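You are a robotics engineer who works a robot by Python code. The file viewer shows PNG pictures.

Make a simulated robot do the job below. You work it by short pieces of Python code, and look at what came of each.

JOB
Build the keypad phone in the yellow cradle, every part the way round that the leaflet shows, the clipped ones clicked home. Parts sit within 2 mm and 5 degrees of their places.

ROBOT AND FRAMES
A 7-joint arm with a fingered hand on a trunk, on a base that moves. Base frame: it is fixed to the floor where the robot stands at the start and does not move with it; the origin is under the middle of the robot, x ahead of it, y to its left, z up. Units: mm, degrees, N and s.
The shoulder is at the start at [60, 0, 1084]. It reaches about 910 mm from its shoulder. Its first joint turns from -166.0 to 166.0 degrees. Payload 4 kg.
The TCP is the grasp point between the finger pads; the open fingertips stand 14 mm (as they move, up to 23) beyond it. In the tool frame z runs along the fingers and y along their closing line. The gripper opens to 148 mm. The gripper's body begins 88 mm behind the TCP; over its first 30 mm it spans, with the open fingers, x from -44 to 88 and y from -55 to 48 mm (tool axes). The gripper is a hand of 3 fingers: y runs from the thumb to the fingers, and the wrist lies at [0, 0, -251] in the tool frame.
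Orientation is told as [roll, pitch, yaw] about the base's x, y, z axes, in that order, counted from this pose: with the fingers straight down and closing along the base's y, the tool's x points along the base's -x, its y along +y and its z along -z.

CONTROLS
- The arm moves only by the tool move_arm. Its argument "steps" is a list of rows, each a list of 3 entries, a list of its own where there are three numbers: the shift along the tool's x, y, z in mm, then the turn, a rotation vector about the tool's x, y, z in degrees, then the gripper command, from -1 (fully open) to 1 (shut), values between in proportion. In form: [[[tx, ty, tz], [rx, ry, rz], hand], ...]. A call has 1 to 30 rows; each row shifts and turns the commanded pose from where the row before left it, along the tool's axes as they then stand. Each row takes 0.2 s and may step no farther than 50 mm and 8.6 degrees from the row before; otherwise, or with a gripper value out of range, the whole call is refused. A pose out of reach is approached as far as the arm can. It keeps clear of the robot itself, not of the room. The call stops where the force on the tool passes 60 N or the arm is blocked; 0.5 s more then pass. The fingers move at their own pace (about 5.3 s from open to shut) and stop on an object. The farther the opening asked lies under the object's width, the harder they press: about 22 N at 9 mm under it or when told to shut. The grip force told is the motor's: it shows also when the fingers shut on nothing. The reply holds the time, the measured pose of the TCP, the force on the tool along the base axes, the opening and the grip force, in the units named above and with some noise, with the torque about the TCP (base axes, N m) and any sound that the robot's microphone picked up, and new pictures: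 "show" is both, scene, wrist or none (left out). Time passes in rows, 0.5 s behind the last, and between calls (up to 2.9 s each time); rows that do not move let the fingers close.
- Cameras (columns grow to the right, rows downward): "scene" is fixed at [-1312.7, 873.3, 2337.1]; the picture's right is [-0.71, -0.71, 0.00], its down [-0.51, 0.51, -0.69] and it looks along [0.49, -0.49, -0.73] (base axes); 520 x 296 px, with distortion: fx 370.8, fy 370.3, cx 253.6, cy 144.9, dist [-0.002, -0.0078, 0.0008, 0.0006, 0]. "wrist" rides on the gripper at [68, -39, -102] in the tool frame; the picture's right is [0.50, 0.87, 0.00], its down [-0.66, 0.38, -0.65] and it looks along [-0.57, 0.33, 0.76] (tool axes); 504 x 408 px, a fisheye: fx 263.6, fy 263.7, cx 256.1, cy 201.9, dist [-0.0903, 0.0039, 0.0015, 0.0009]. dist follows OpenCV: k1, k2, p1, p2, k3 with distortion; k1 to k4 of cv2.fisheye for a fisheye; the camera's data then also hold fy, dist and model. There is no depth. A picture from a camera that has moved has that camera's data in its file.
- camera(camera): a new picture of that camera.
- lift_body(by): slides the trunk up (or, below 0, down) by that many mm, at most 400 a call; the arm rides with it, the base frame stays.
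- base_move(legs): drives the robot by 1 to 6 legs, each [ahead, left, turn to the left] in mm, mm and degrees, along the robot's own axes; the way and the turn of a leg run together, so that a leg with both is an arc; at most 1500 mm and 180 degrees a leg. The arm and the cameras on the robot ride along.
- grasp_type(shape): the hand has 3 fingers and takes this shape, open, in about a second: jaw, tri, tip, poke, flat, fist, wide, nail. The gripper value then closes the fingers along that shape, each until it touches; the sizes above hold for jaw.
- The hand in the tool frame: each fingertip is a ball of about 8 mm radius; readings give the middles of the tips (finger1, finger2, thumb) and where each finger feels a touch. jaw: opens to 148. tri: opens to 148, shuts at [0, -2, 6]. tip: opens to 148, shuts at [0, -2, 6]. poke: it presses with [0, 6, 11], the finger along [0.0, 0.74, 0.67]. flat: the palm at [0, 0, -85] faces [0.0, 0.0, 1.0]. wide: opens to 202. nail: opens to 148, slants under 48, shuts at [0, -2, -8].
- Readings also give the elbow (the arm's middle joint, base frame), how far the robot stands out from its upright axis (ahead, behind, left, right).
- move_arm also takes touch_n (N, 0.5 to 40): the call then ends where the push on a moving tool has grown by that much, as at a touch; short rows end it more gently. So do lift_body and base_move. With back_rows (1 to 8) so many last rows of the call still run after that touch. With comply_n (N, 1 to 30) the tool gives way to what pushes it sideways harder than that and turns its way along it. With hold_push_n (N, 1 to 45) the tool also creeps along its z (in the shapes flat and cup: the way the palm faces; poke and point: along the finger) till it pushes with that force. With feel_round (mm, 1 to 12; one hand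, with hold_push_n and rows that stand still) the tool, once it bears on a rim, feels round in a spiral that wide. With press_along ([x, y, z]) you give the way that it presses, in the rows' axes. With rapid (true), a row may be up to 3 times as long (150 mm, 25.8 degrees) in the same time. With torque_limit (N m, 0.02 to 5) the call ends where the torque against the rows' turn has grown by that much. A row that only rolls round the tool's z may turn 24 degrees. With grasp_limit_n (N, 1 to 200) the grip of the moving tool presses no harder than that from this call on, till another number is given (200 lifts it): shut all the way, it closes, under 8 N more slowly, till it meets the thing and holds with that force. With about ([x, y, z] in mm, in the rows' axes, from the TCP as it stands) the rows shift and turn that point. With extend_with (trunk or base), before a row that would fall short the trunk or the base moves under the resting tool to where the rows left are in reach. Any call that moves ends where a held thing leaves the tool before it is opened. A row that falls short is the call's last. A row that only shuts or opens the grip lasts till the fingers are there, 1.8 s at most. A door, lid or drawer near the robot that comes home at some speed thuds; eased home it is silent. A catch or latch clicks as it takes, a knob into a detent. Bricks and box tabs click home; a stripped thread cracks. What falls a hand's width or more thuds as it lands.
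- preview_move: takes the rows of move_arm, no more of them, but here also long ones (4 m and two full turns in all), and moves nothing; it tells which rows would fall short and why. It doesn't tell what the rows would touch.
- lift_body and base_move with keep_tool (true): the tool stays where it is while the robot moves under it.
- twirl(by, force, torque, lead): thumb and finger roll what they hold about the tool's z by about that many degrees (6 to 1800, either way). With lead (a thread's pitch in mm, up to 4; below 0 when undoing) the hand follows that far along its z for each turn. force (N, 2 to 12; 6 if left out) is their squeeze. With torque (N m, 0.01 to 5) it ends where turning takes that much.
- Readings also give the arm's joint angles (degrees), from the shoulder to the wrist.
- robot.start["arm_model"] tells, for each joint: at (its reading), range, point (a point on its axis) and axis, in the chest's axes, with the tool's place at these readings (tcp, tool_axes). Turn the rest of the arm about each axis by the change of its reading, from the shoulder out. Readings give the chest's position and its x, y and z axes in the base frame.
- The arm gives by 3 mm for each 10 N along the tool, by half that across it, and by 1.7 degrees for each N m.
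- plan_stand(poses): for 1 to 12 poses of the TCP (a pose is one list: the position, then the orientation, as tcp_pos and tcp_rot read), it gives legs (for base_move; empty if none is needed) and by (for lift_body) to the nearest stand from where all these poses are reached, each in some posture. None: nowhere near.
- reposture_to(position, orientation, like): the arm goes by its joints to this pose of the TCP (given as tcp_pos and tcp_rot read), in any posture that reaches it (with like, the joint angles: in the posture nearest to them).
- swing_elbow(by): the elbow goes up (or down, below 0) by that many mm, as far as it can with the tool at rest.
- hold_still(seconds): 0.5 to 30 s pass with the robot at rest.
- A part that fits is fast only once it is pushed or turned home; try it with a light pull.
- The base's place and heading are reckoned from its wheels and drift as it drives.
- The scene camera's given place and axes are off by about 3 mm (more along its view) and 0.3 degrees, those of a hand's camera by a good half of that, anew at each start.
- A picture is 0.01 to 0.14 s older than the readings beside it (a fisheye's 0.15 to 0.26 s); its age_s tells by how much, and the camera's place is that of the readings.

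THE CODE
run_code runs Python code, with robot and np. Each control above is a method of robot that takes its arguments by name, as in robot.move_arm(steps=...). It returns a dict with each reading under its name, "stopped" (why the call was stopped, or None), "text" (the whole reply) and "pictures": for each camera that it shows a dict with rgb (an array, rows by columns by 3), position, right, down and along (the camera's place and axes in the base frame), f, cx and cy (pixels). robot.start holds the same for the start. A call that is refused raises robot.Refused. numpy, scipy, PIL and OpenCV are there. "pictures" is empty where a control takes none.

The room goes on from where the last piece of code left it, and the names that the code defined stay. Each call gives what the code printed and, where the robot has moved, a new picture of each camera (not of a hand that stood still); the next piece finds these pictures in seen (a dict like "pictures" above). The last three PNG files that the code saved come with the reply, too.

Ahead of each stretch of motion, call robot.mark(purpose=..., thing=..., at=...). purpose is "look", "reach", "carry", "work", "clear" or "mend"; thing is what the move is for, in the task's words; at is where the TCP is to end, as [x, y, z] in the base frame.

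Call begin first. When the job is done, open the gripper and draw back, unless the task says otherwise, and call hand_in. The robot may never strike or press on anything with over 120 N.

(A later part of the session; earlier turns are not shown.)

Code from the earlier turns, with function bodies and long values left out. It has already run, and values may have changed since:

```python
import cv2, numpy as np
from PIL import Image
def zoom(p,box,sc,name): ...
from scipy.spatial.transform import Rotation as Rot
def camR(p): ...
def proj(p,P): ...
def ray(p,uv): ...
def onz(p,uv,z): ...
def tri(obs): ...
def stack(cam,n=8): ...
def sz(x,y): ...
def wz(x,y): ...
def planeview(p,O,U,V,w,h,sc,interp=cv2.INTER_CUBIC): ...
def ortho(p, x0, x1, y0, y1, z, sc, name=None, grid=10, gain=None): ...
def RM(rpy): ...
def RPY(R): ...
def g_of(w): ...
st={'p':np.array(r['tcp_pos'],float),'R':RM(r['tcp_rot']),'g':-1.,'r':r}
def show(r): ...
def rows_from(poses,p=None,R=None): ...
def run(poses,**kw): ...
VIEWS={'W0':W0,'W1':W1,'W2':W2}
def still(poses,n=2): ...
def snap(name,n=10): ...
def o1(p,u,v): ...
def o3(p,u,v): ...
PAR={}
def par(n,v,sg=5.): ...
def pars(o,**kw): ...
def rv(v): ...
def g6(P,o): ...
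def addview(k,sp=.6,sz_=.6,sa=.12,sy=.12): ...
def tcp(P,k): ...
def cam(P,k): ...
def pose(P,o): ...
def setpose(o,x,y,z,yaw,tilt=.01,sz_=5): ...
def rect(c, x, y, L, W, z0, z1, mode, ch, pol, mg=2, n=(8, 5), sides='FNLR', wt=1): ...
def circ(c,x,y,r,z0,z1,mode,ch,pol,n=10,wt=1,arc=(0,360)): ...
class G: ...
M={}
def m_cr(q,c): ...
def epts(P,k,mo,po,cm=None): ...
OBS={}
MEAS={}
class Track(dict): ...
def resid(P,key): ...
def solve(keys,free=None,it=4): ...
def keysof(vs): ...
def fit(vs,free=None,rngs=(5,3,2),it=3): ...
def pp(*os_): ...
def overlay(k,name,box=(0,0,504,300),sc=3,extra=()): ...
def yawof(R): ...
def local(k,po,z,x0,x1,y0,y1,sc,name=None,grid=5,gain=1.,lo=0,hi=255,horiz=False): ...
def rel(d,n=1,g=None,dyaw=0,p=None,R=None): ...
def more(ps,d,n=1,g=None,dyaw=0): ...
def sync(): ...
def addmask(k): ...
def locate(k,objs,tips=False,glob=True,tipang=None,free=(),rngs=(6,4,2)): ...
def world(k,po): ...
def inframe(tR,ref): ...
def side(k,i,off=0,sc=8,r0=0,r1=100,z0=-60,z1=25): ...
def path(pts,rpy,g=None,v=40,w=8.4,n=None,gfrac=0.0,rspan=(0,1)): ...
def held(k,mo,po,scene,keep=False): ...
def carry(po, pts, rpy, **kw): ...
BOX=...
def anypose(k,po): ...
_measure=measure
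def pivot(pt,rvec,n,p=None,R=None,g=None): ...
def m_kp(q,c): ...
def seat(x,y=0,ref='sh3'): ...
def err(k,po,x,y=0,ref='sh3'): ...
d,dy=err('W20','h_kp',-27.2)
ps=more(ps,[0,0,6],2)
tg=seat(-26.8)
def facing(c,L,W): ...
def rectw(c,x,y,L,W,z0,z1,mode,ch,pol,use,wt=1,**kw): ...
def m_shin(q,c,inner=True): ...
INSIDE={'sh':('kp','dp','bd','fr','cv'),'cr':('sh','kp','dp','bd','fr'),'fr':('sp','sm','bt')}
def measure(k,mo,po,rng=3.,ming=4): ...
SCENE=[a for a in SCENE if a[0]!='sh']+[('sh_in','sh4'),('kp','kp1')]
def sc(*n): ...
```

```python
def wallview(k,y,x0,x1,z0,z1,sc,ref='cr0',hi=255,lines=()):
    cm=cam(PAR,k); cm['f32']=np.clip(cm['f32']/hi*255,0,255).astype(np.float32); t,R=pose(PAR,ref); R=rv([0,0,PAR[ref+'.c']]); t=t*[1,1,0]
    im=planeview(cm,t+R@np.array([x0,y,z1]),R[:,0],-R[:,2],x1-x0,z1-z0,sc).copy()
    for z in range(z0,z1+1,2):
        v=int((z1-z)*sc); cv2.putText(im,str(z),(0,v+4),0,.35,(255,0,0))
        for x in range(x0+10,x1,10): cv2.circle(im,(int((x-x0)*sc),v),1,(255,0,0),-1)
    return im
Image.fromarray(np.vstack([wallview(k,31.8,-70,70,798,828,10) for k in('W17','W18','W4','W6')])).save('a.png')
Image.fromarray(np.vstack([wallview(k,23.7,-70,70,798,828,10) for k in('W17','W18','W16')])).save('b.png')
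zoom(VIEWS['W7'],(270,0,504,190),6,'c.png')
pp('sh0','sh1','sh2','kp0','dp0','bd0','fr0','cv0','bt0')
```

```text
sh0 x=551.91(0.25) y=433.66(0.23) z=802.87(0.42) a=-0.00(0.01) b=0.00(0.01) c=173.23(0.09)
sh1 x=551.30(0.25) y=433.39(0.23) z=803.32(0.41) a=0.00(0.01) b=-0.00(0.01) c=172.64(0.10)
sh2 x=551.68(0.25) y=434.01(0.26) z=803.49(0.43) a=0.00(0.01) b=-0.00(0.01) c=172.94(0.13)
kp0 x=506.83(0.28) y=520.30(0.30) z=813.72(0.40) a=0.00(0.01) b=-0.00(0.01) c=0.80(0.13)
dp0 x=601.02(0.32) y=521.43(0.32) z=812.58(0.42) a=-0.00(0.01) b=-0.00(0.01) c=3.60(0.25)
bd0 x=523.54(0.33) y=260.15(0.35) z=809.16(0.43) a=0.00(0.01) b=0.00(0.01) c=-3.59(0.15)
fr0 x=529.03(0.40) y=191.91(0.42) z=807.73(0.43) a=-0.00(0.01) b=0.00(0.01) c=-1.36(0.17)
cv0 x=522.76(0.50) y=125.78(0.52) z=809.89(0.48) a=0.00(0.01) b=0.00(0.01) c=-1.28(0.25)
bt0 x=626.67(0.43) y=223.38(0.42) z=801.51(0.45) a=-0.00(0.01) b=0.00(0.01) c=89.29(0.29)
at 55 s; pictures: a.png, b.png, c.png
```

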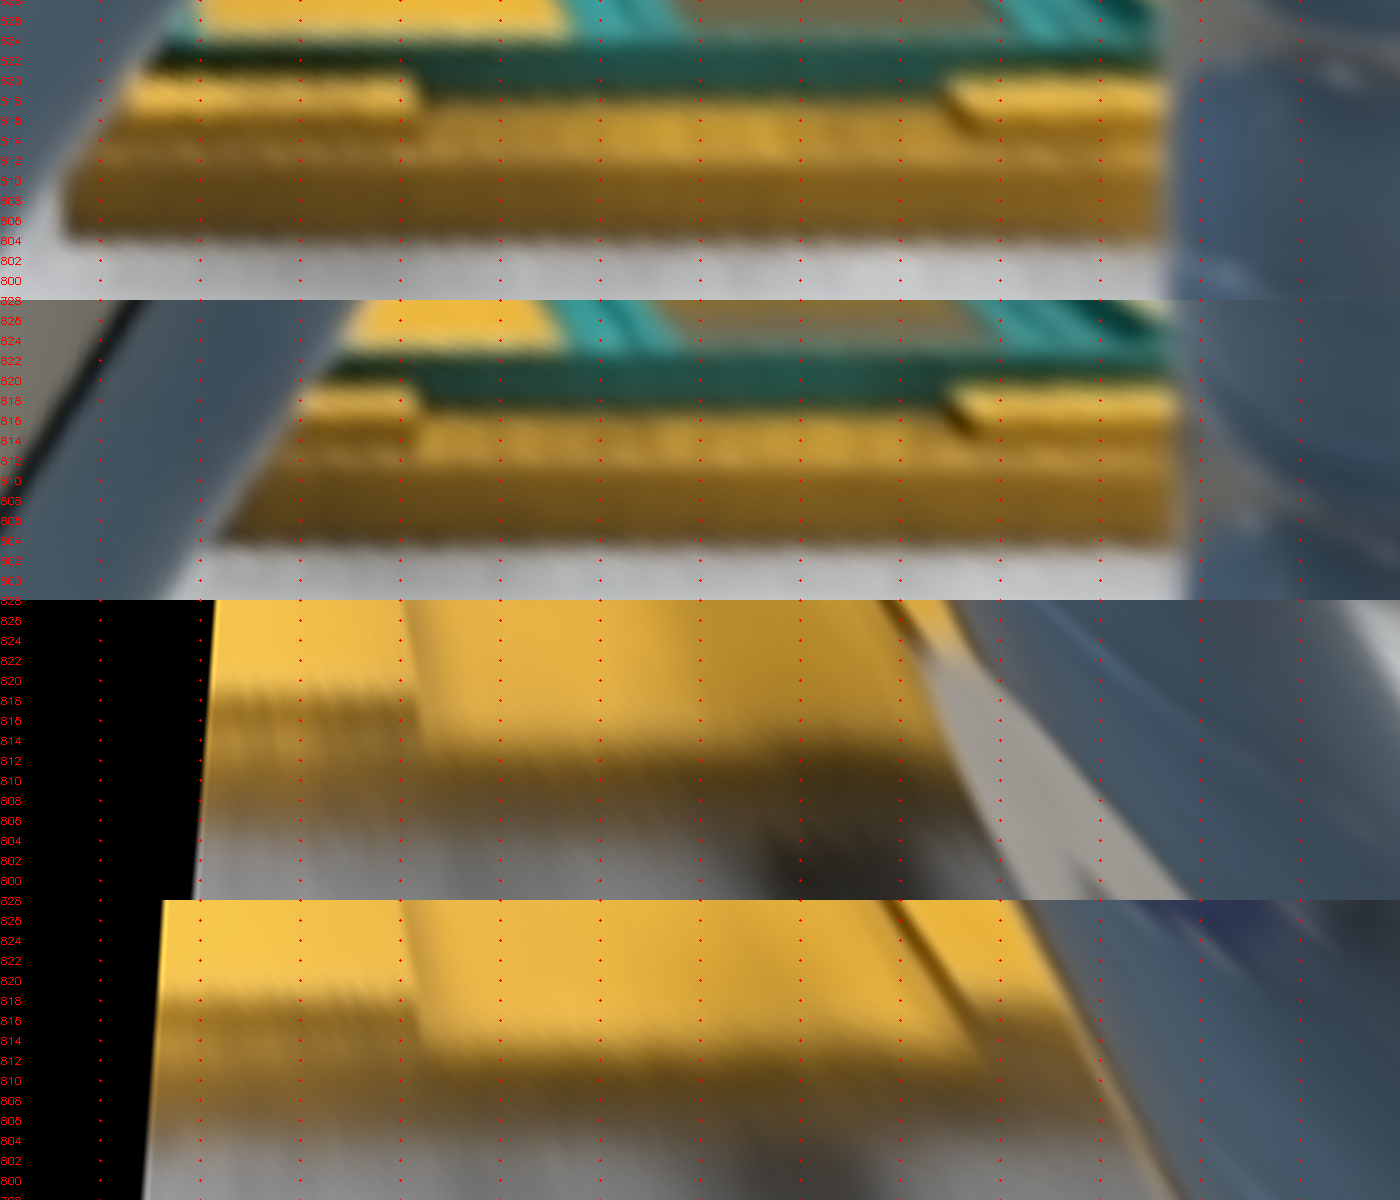

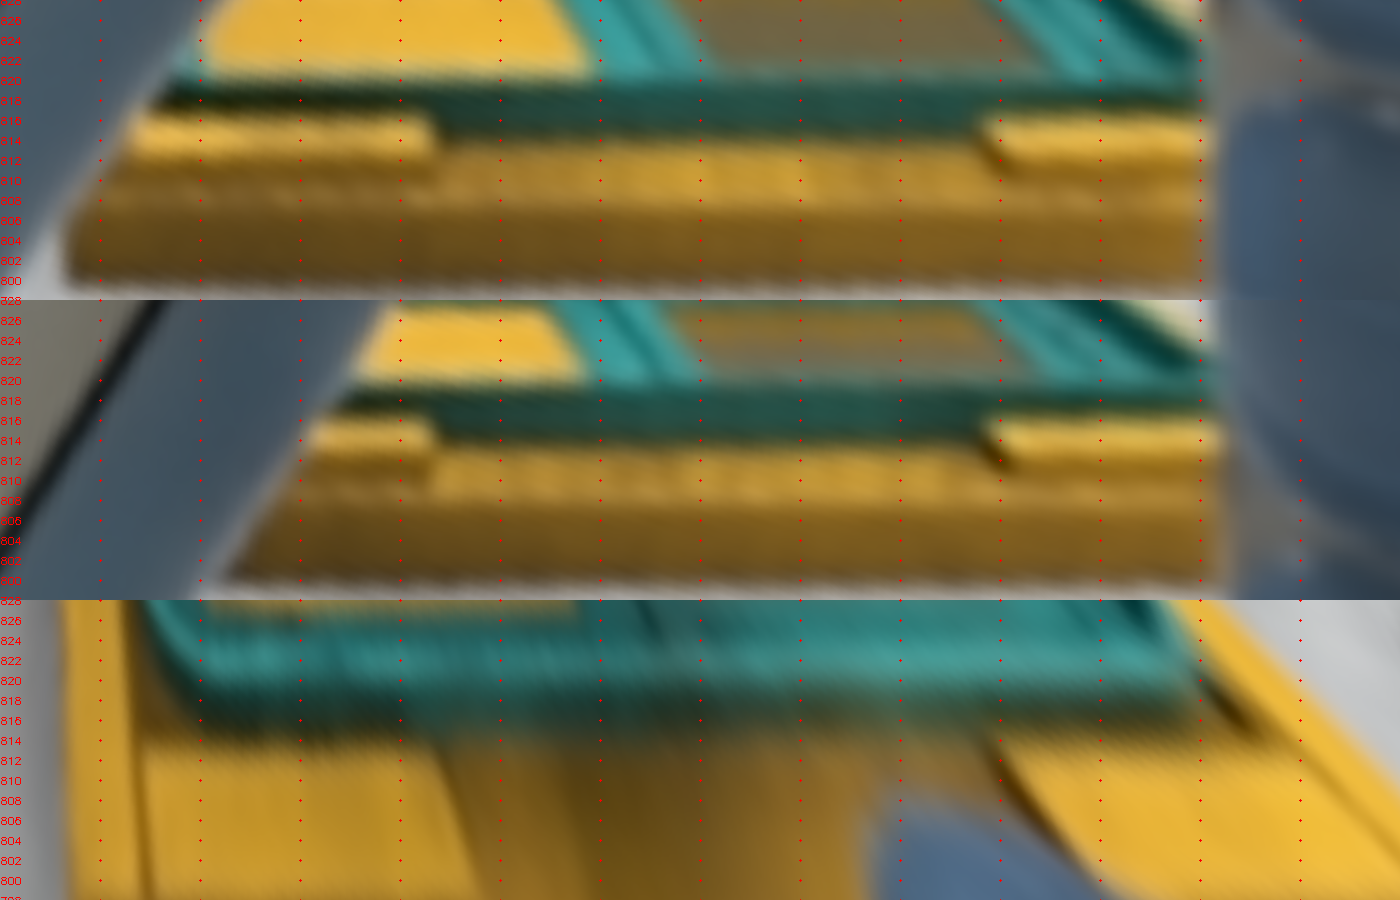

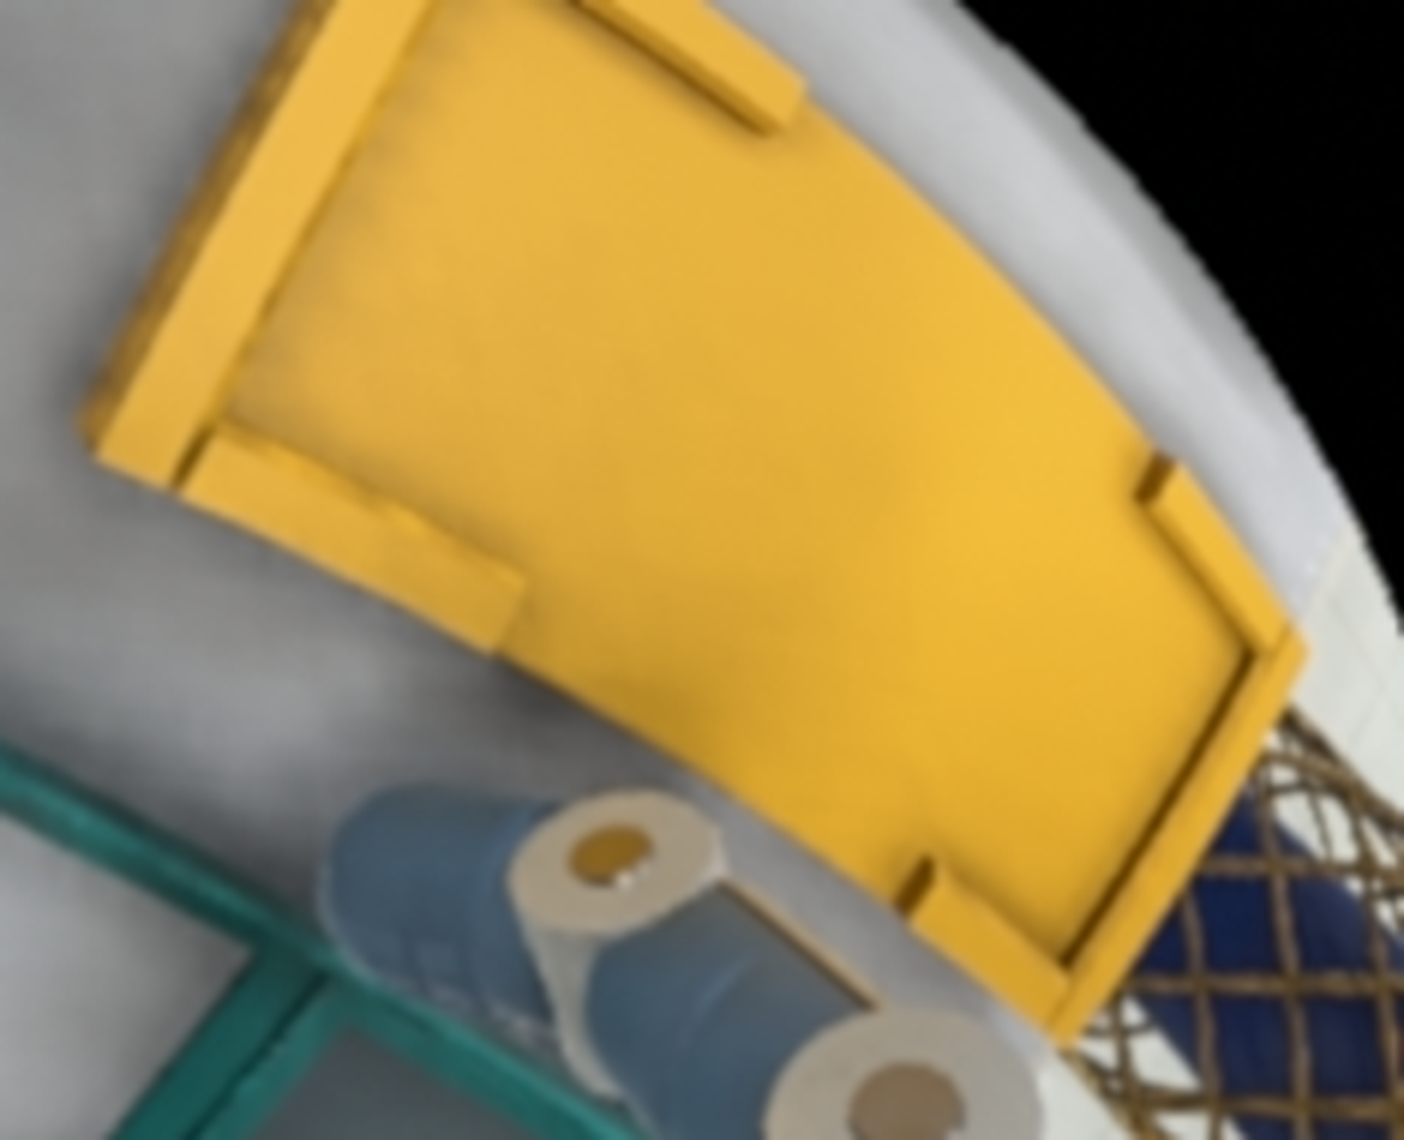

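```python
d0=pose(PAR,'dp0')[0]; yaw=PAR['dp0.c']-90
robot.mark(purpose="reach",thing="display",at=[float(d0[0]),float(d0[1]),805])
r=run(still(path([[510,360,858],[d0[0],d0[1],858],[d0[0]+.5,d0[1],820]],[0,0,yaw],v=34),3))
snap('W22'); locate('W22',sc('cr','sh','dp'))
pp('dp','dp0'); overlay('W22','a.png',(130,70,500,330),4)
```

```text
time_s: 57.6 | tcp_pos: [601.8, 521.6, 822.8] | tcp_rot: [-0.5, 0.2, -86.6] | wrist_force: [1.0, 0.0, 0.1] | mean force: [0.25, 0.04, -0.14] | wrist_torque: [0.03, 0.01, 0.01] | width: 54.6 | grip_force: 0.0 | fingertips: [[31.5, 16.4, -3.1], [-30.0, 17.5, -4.2], [-0.5, -35.5, -4.6]] | joint angles: [-27.0, 56.7, -10.7, 71.2, 11.5, 53.4, 10.3] | joints allow a turn about the tool's z of: [180.0, -220.0]
fit (53, 0.202)
fit (2612, 0.103)
W22 tcp [601.3  522.47 822.05] [ -0.51   0.16 -86.5 ] cmd [601.52 521.43 820.  ] [  0.    0.  -86.4] vis-read [-0.6  -0.18 -0.18 -0.02 -0.    0.1 ]
dp L=45.56(0.14) W=37.65(0.16) ox=-14.82(2.79) oL=15.66(0.09) oW=19.02(0.09) oz=0.29(0.09) cx=-12.29(0.07) cL=4.75(0.07) cW=12.33(0.12) cz=0.36(0.10)
dp0 x=601.17(0.29) y=521.48(0.29) z=812.56(0.39) a=-0.00(0.01) b=-0.00(0.01) c=3.65(0.19)
at 58 s; pictures: scene, wrist, a.png
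```

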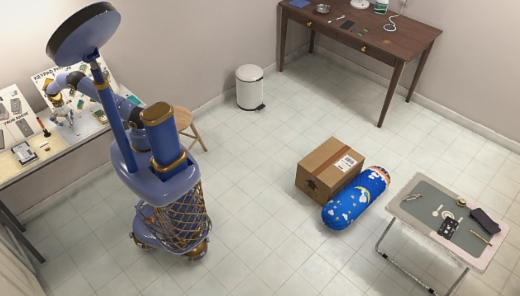

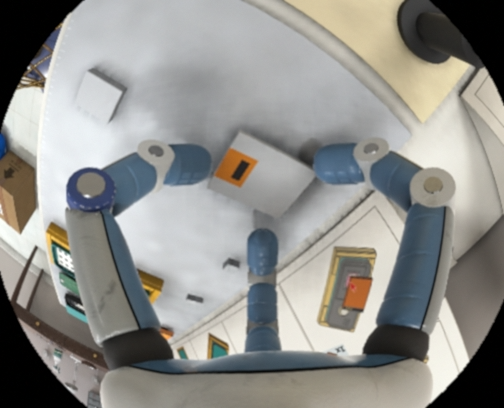

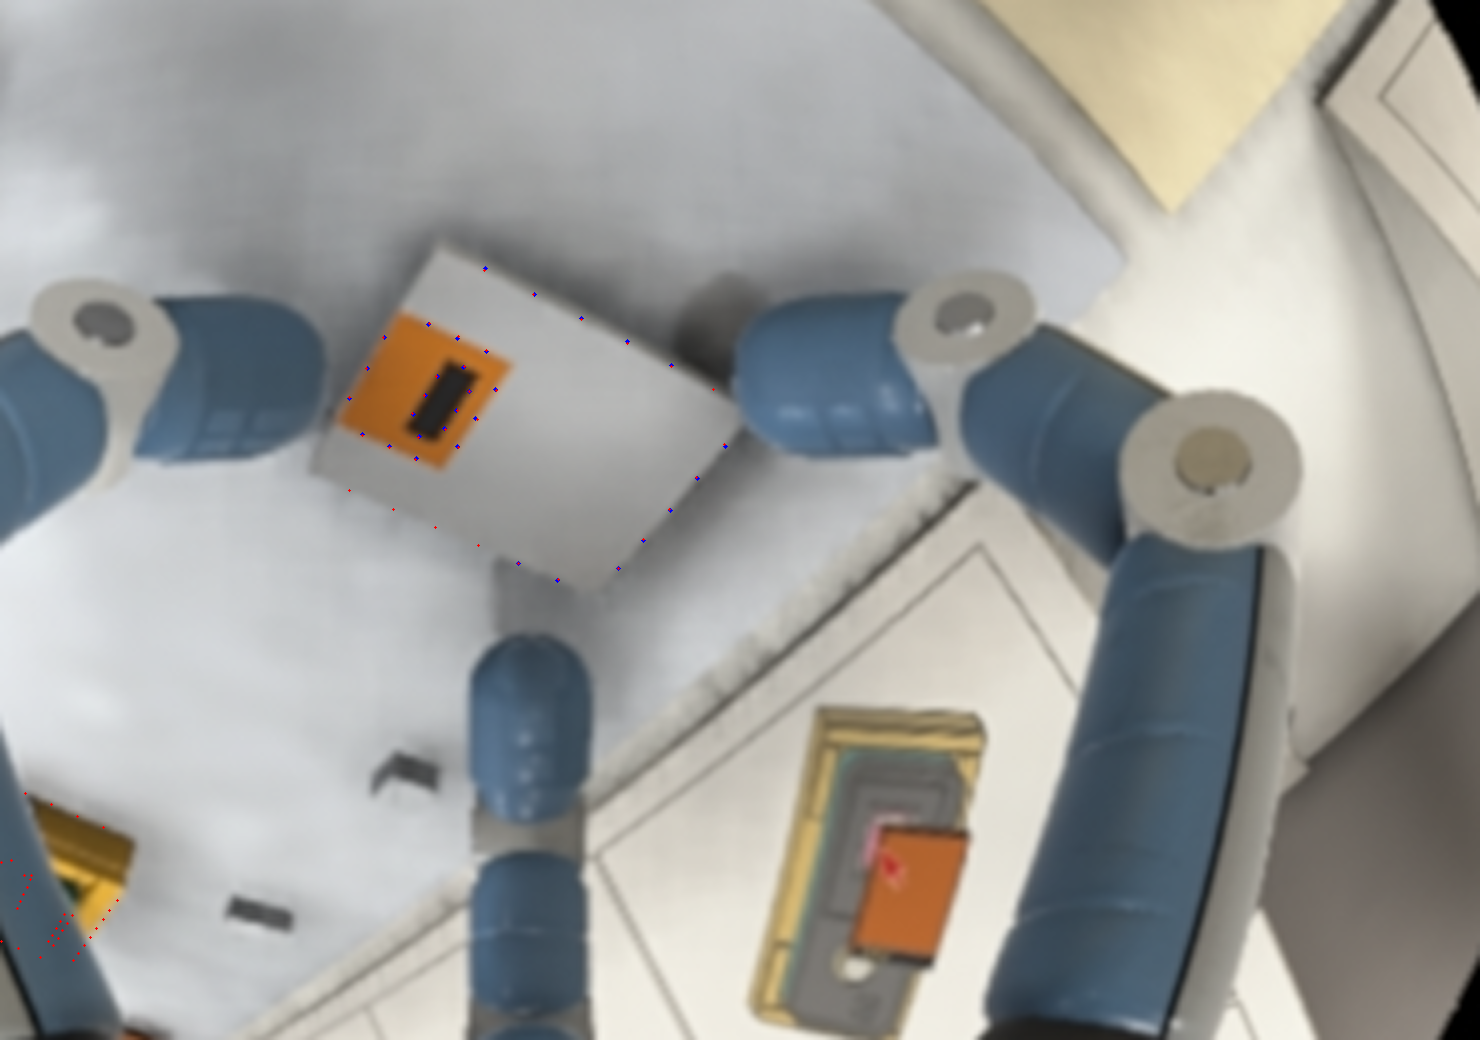

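```python
d0=pose(PAR,'dp0')[0]; yaw=PAR['dp0.c']-90
ps=path([[d0[0]+.3,d0[1],811.5]],[0,0,yaw],n=3); ps=more(ps,[0,0,-6],6)
r=run(ps,touch_n=2)
r=run(still(rel([0,0,-5.8],2,g=g_of(42)),3),grasp_limit_n=3.5)
snap('W23'); setpose('h_dp',0,0,9,90,tilt=3); held('W23','dp','h_dp',sc('cr','sh')); zoom(VIEWS['W23'],(160,100,410,290),5,'a.png')
```

```text
time_s: 59.8 | tcp_pos: [601.9, 521.3, 807.6] | tcp_rot: [0.3, 0.2, -85.9] | wrist_force: [-0.4, 0.1, 1.5] | wrist_torque: [-0.01, 0.06, 0.04] | width: 54.6 | grip_force: 0.0 | fingertips: [[31.5, 16.4, -3.1], [-31.2, 17.5, -3.8], [-0.5, -35.5, -4.6]] | touch: [-, -, [-1.5, -33.2, 5.2]] | joint angles: [-26.9, 57.8, -10.5, 71.9, 11.5, 51.1, 9.7] | joints allow a turn about the tool's z of: [190.0, -220.0] | stopped in row 8: the force on the tool changed by as much as was asked; the commanded pose now lies on the row's line, as far along as the tool got
time_s: 61.2 | tcp_pos: [601.2, 520.9, 802.6] | tcp_rot: [0.4, 0.2, -86.0] | wrist_force: [-0.2, 0.3, 2.6] | mean force: [0.28, -0.39, 2.85] | wrist_torque: [0.01, 0.0, -0.01] | width: 41.2 | grip_force: 1.1 | fingertips: [[25.2, 12.7, -8.2], [-24.8, 14.0, -8.9], [0.0, -29.5, -7.6]] | touch: [[18.1, 12.5, -5.9], [-19.9, 14.2, -6.1], [-0.3, -24.2, -7.8]] | joint angles: [-26.8, 58.3, -10.4, 71.8, 11.5, 50.6, 9.7] | joints allow a turn about the tool's z of: [190.0, -220.0]
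fit (59, 0.135)
W23 tcp [601.1  521.3  803.25] [  0.23   0.14 -86.08] cmd [601.9 521.3 801.8] [  0.3   0.2 -85.9] vis-read [-0.78 -0.14 -0.11  0.01  0.09 -0.04]
h_dp x=0.46(0.56) y=0.05(0.26) z=9.46(0.64) a=-0.12(0.78) b=0.18(0.58) c=88.46(0.47)
world [601.15 520.82 812.71] [ 0.03 -0.05  2.38]
at 61 s; pictures: scene, wrist, a.png
```

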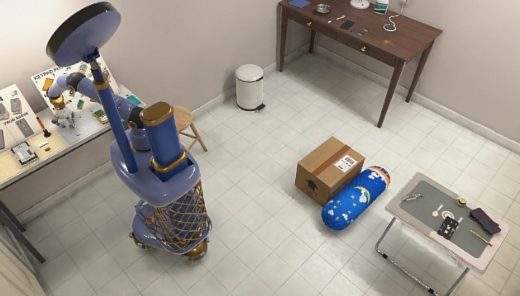

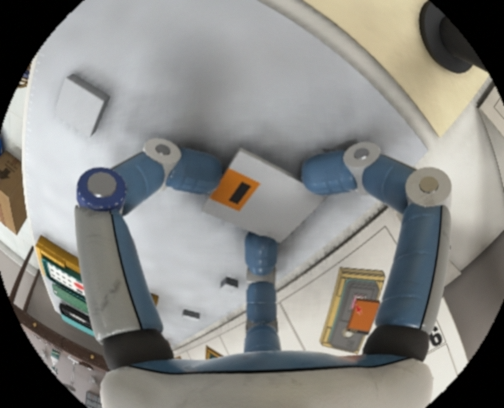

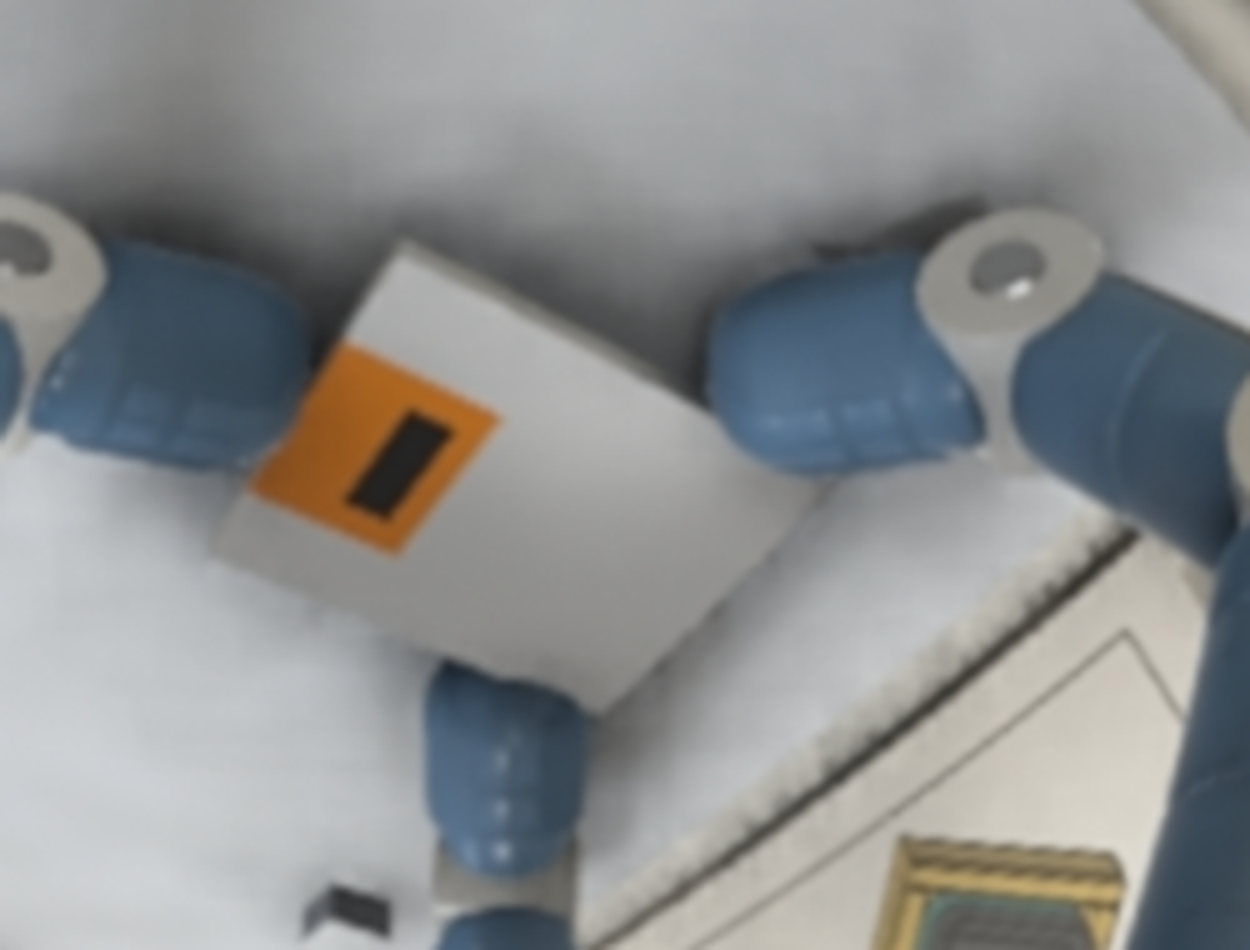

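```python
SCENE=[a for a in SCENE if a[0]!='dp']
tg=seat(24.7,0,'sh4'); print(tg); yaw=PAR['sh4.c']-PAR['h_dp.c']
robot.mark(purpose="carry",thing="display",at=[float(tg[0]),float(tg[1]),819])
ps=rel([0,0,0.3],1,g=g_of(38.9)); st['g']=g_of(38.9)
ps+=carry('h_dp',[[601.2,520.8,862],[tg[0],tg[1],862],[tg[0],tg[1],835]],[0,0,yaw],v=22)
r=run(still(ps,3))
snap('W24')
if not r['stopped']:
    locate('W24',sc('cr','sh','kp','bd','fr','cv','bt')+[('dp','h_dp')])
    pp('h_dp','sh4','kp1','cr0'); print(inframe(world('W24','h_dp'),'sh4')); overlay('W24','a.png',(110,50,400,320),5)
    Image.fromarray(np.hstack([local(k,po,2.5,-5,60,-27,27,9,hi=190,grid=5) for k,po in(('W4','sh0'),('W9','sh2'),('W16','sh3'))])).save('b.png')
```

```text
[553.55 344.46 812.12]
time_s: 64.4 | tcp_pos: [554.2, 343.3, 824.8] | tcp_rot: [0.2, -0.1, -88.3] | wrist_force: [1.0, 0.0, 0.3] | mean force: [0.14, 0.05, -0.15] | wrist_torque: [0.01, -0.02, 0.0] | width: 43.9 | grip_force: 3.3 | fingertips: [[25.2, 12.7, -8.2], [-25.1, 12.3, -7.6], [0.0, -29.5, -7.6]] | touch: [[18.9, 12.7, -8.3], [-18.5, 12.7, -8.0], [0.0, -23.4, -8.3]] | joint angles: [-10.9, 44.2, -10.2, 96.7, 10.9, 39.9, -6.8] | joints allow a turn about the tool's z of: [210.0, -220.0]
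fit (191, 0.127)
fit (2804, 0.101)
W24 tcp [553.69 345.03 824.44] [  0.14  -0.18 -88.39] cmd [553.49 344.91 825.54] [  0.     0.   -88.47] vis-read [-0.42  0.7   0.03 -0.03 -0.04 -0.03]
h_dp x=0.59(0.63) y=-0.10(0.34) z=9.11(0.81) a=-0.44(0.76) b=2.60(0.83) c=88.44(0.58)
sh4 x=528.39(0.25) y=344.69(0.25) z=812.48(0.39) a=-0.41(0.23) b=-0.17(0.16) c=-0.01(0.16)
kp1 x=502.05(0.24) y=345.13(0.26) z=816.11(0.39) a=0.52(0.26) b=0.01(0.22) c=-0.31(0.14)
cr0 x=529.07(0.23) y=344.88(0.24) z=802.94(0.38) a=-0.00(0.01) b=-0.00(0.01) c=-0.39(0.08)
(array([25.26, -0.37, 21.  ]), array([-0.22,  2.62,  0.07]))
at 64 s; pictures: scene, wrist, a.png, b.png
```

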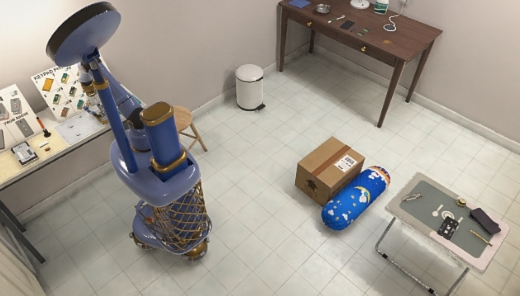

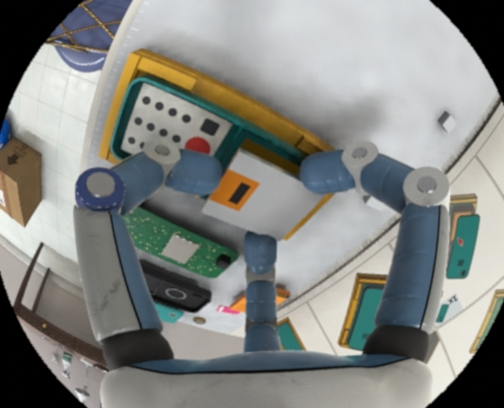

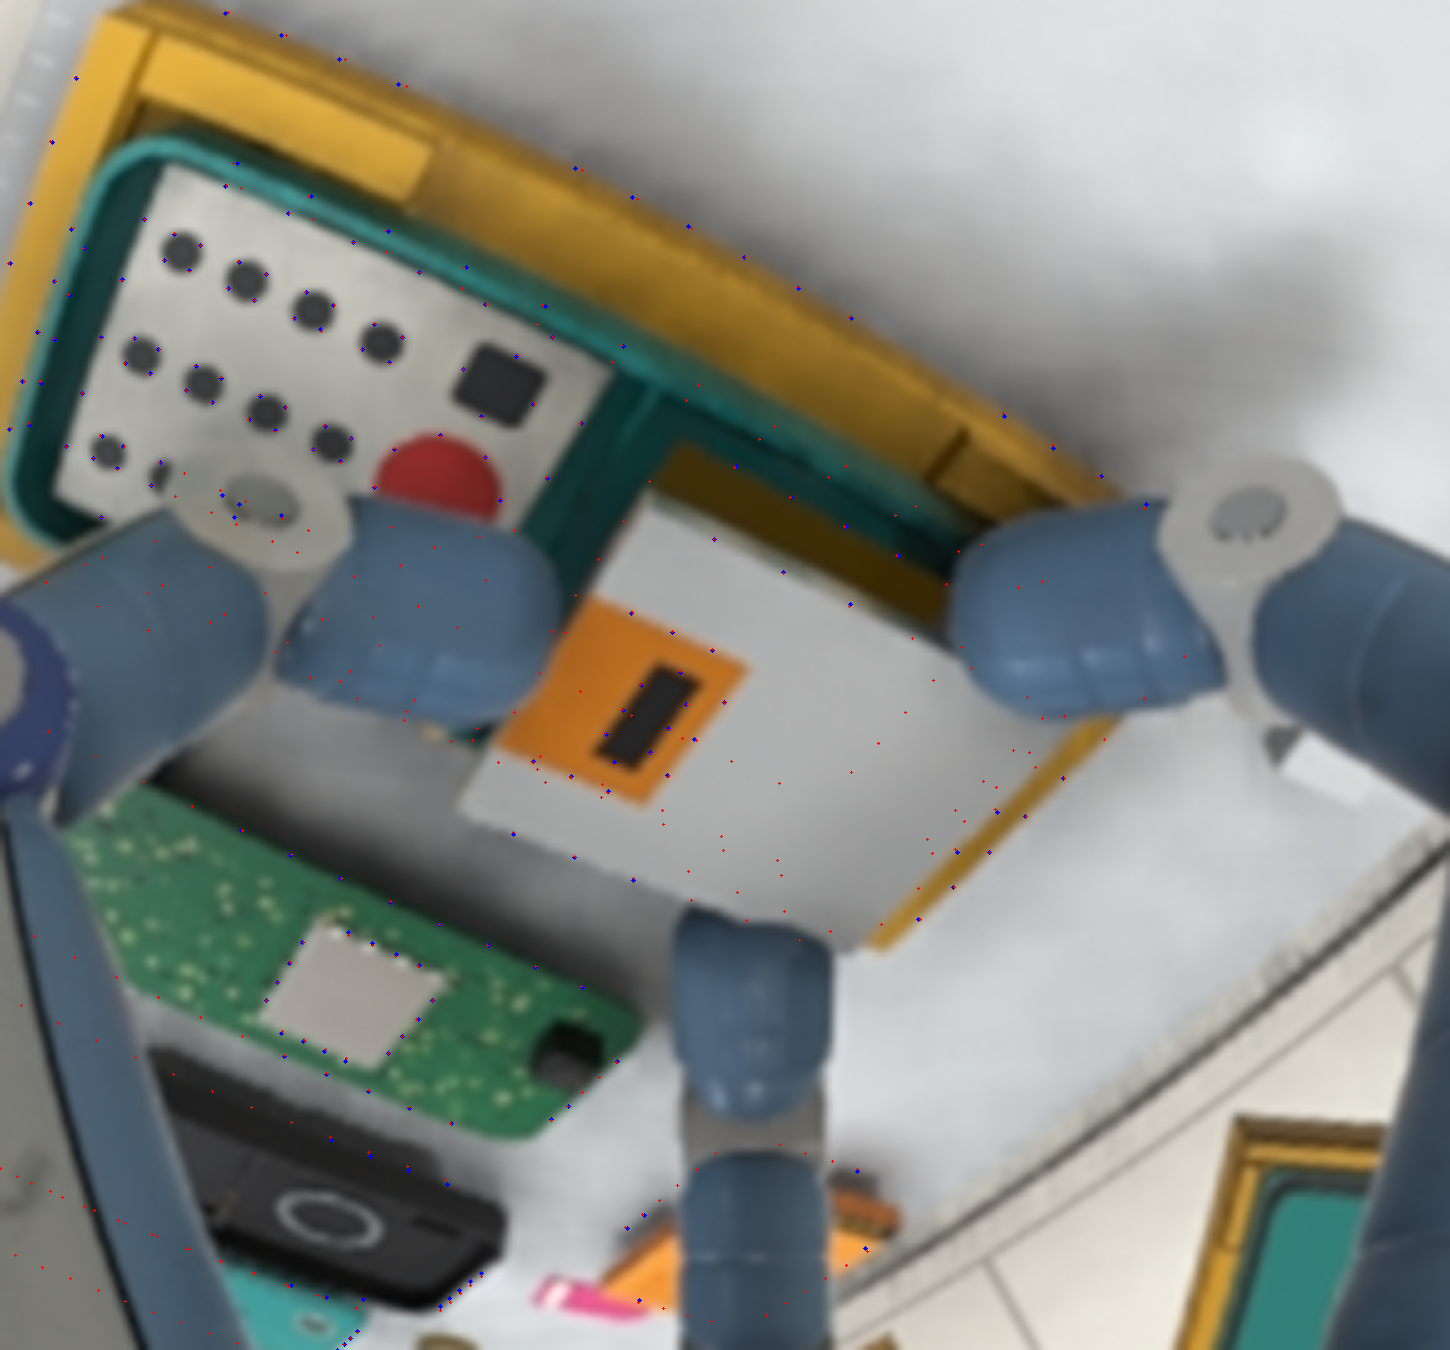

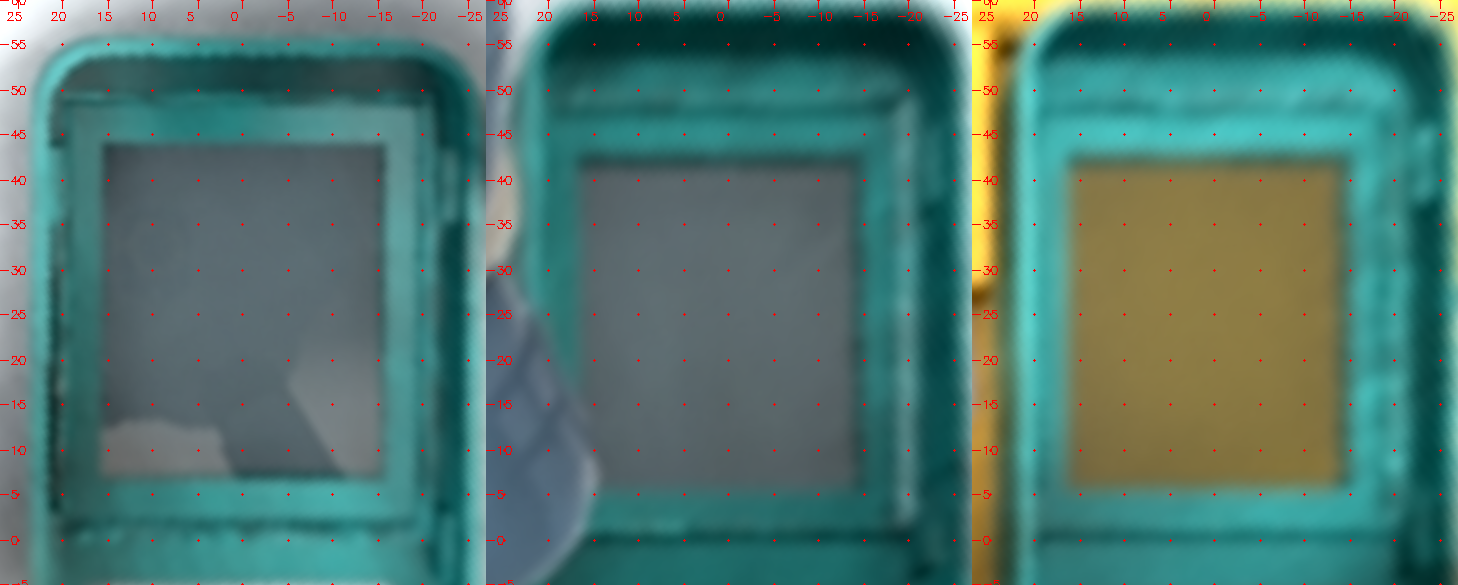

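```python
M['dp_h']=lambda q,c: M['dp'](q,c)[1:]+rect(c,0,0,q.L,q.W,0,0,'top','B',-1,mg=3,n=(6,8),sides='F')+rect(c,0,14.5,q.L,8,0,0,'top','R',-1,mg=1,n=(1,2),sides='N',wt=.5)
OBS['W24'][-1]=('dp_h','h_dp'); fit(list(OBS),rngs=(2,2)); pp('h_dp','sh4','kp1'); st['t'],st['Rt']=tcp(PAR,'W24'); sync()
d,dy=err('W24','h_dp',24.7,0,'sh4')
ps=rel(d+[0,0,-1.5],1,dyaw=dy*.7-.2); ps=more(ps,[0,0,-6],7)
r=run(ps,touch_n=1.5)
snap('W25'); held('W25','dp_h','h_dp',sc('cr','sh','kp','bd','cv')); d,dy=err('W25','h_dp',24.7,0,'sh4')
```

```text
fit (2813, 0.098)
h_dp x=-0.09(0.45) y=-0.50(0.25) z=9.97(0.53) a=0.38(0.47) b=2.72(0.45) c=88.48(0.34)
sh4 x=528.28(0.25) y=344.84(0.25) z=812.71(0.38) a=-0.25(0.22) b=0.03(0.16) c=-0.11(0.16)
kp1 x=502.01(0.24) y=345.15(0.26) z=816.13(0.39) a=0.52(0.26) b=0.00(0.22) c=-0.28(0.14)
to go [-0.17 -0.37] dyaw -0.22 height over shell bottom 21.74 tilt [0.21 2.58]
time_s: 66.1 | tcp_pos: [554.8, 342.3, 820.3] | tcp_rot: [0.2, -0.1, -88.8] | wrist_force: [-0.1, -0.6, 0.9] | wrist_torque: [-0.01, -0.02, -0.02] | width: 44.5 | grip_force: 4.1 | fingertips: [[25.5, 13.0, -8.6], [-25.1, 12.3, -7.6], [-0.2, -30.8, -8.3]] | touch: [[19.0, 13.1, -9.7], [-19.4, 11.5, -7.0], [0.0, -23.8, -7.9]] | joint angles: [-10.9, 44.8, -10.3, 96.6, 11.1, 39.4, -6.4] | joints allow a turn about the tool's z of: [210.0, -220.0] | stopped in row 6: the force on the tool changed by as much as was asked; the commanded pose now lies on the row's line, as far along as the tool got
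fit (179, 0.08)
W25 tcp [554.09 344.8  820.02] [  0.16  -0.19 -88.89] cmd [554.8 342.3 820.3] [  0.2  -0.1 -88.8] vis-read [-0.5   1.6  -0.37 -0.05  0.    0.02]
h_dp x=0.16(0.38) y=-0.90(0.17) z=10.11(0.40) a=0.81(0.42) b=0.57(0.41) c=88.62(0.29)
world [553.16 344.66 830.13] [ 0.63  0.4  -0.27]
to go [-0.18  0.14] dyaw 0.16 height over shell bottom 17.42 tilt [0.63 0.4 ]
at 66 s; pictures: scene, wrist
```

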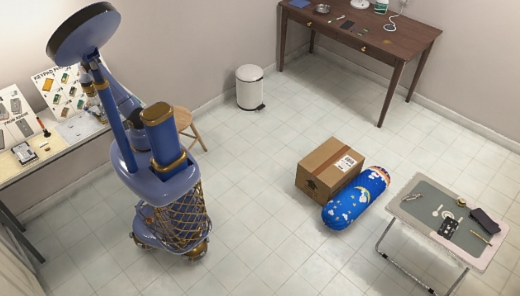

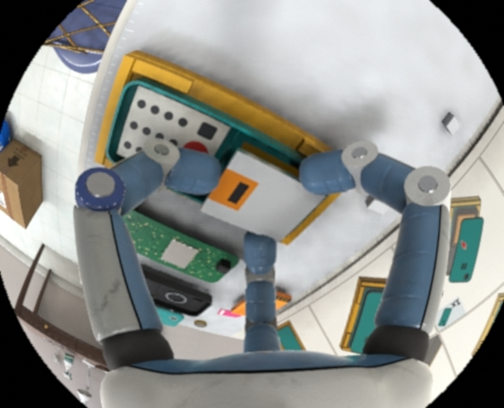

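```python
robot.mark(purpose="clear",thing="display",at=[554,345,828])
ps=rel([0,0,0.3],1,g=g_of(53)); ps=more(ps,[0,0,1.5],1); ps=more(ps,[0,0,7],2)
r=run(still(ps,2))
snap('W26'); tg=seat(25,0,'sh4'); setpose('dp1',tg[0],tg[1],817.3,-0.3,tilt=4)
M['dp_in']=lambda q,c: M['dp'](q,c)+sum([rect(c,0,sg*14.3,q.L,8,0,0,'top','R',-1,mg=1,n=(1,2),sides='N',wt=.6) for sg in(1,-1)],[])
M['sh_rim']=lambda q,c: m_shin(q,c,False)
locate('W26',sc('cr','kp','bd','cv')+[('sh_rim','sh4'),('dp_in','dp1')],free={'dp1'},rngs=(4,3,2)); pp('dp1','kp1','sh4'); print(inframe(pose(PAR,'dp1'),'sh4')); overlay('W26','a.png',(110,50,370,270),5)
```

```text
time_s: 68.5 | tcp_pos: [553.1, 344.1, 828.4] | tcp_rot: [0.1, -0.1, -88.8] | wrist_force: [-0.4, 0.6, 0.7] | mean force: [0.13, -0.01, -0.01] | wrist_torque: [-0.01, -0.01, 0.04] | width: 52.9 | grip_force: 0.0 | fingertips: [[30.1, 16.7, -4.6], [-30.0, 17.4, -5.7], [0.0, -34.0, -5.4]] | joint angles: [-11.0, 43.6, -10.4, 96.8, 10.9, 40.4, -6.3] | joints allow a turn about the tool's z of: [210.0, -220.0]
fit (183, 0.088)
fit (2998, 0.097)
W26 tcp [553.56 344.4  828.64] [  0.06  -0.18 -88.88] cmd [554.09 344.8  828.82] [  0.16  -0.19 -88.89] vis-read [ 0.08 -0.02 -0.99  0.01  0.02 -0.02]
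dp1 x=553.42(0.72) y=344.58(1.17) z=817.41(2.08) a=-0.81(1.88) b=-2.51(1.74) c=-0.60(1.03)
kp1 x=502.02(0.23) y=345.27(0.25) z=816.37(0.37) a=0.49(0.24) b=-0.01(0.20) c=-0.27(0.13)
sh4 x=528.31(0.24) y=345.01(0.24) z=813.00(0.37) a=-0.08(0.20) b=0.05(0.15) c=-0.15(0.14)
(array([25.1 , -0.36,  4.43]), array([-0.72, -2.56, -0.44]))
at 68 s; pictures: scene, wrist, a.png
```

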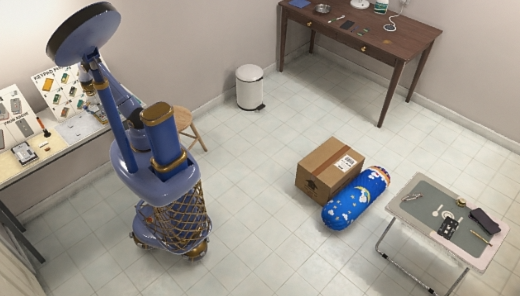

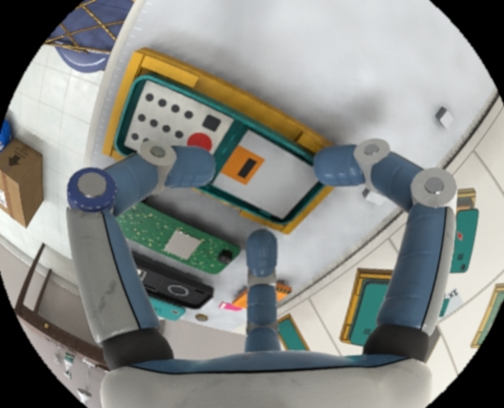

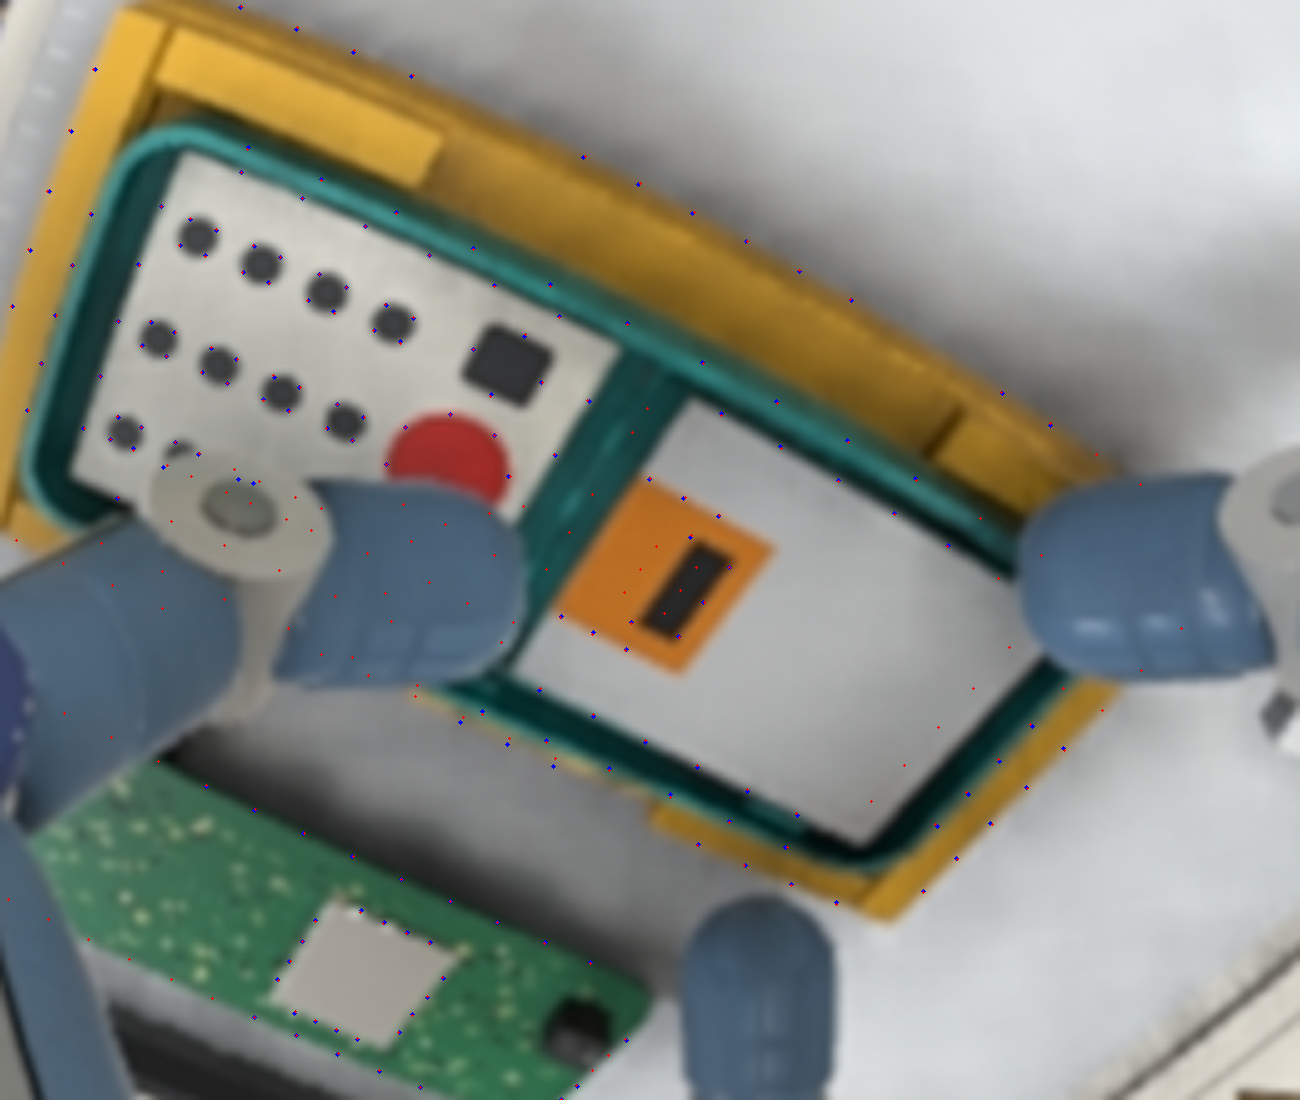

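```python
setpose('dp1',557.5,344.7,818,-0.5,tilt=4)
fit(['W26'],free={'dp1'},rngs=(5,3,2)); fit(list(OBS),rngs=(2,)); pp('dp1','kp1','sh4'); print(inframe(pose(PAR,'dp1'),'sh4')); overlay('W26','a.png',(170,90,370,250),7)
st['t'],st['Rt']=tcp(PAR,'W26'); sync()
```

```text
fit (36, 0.085)
fit (3009, 0.096)
dp1 x=555.96(0.33) y=345.02(0.44) z=818.39(0.72) a=0.02(0.66) b=-2.82(0.59) c=-0.72(0.36)
kp1 x=502.02(0.23) y=345.29(0.25) z=816.42(0.37) a=0.50(0.24) b=-0.02(0.19) c=-0.26(0.13)
sh4 x=528.33(0.24) y=345.04(0.24) z=813.06(0.37) a=-0.11(0.20) b=0.07(0.15) c=-0.15(0.14)
(array([27.62,  0.04,  5.37]), array([ 0.14, -2.89, -0.57]))
at 68 s; pictures: a.png
```

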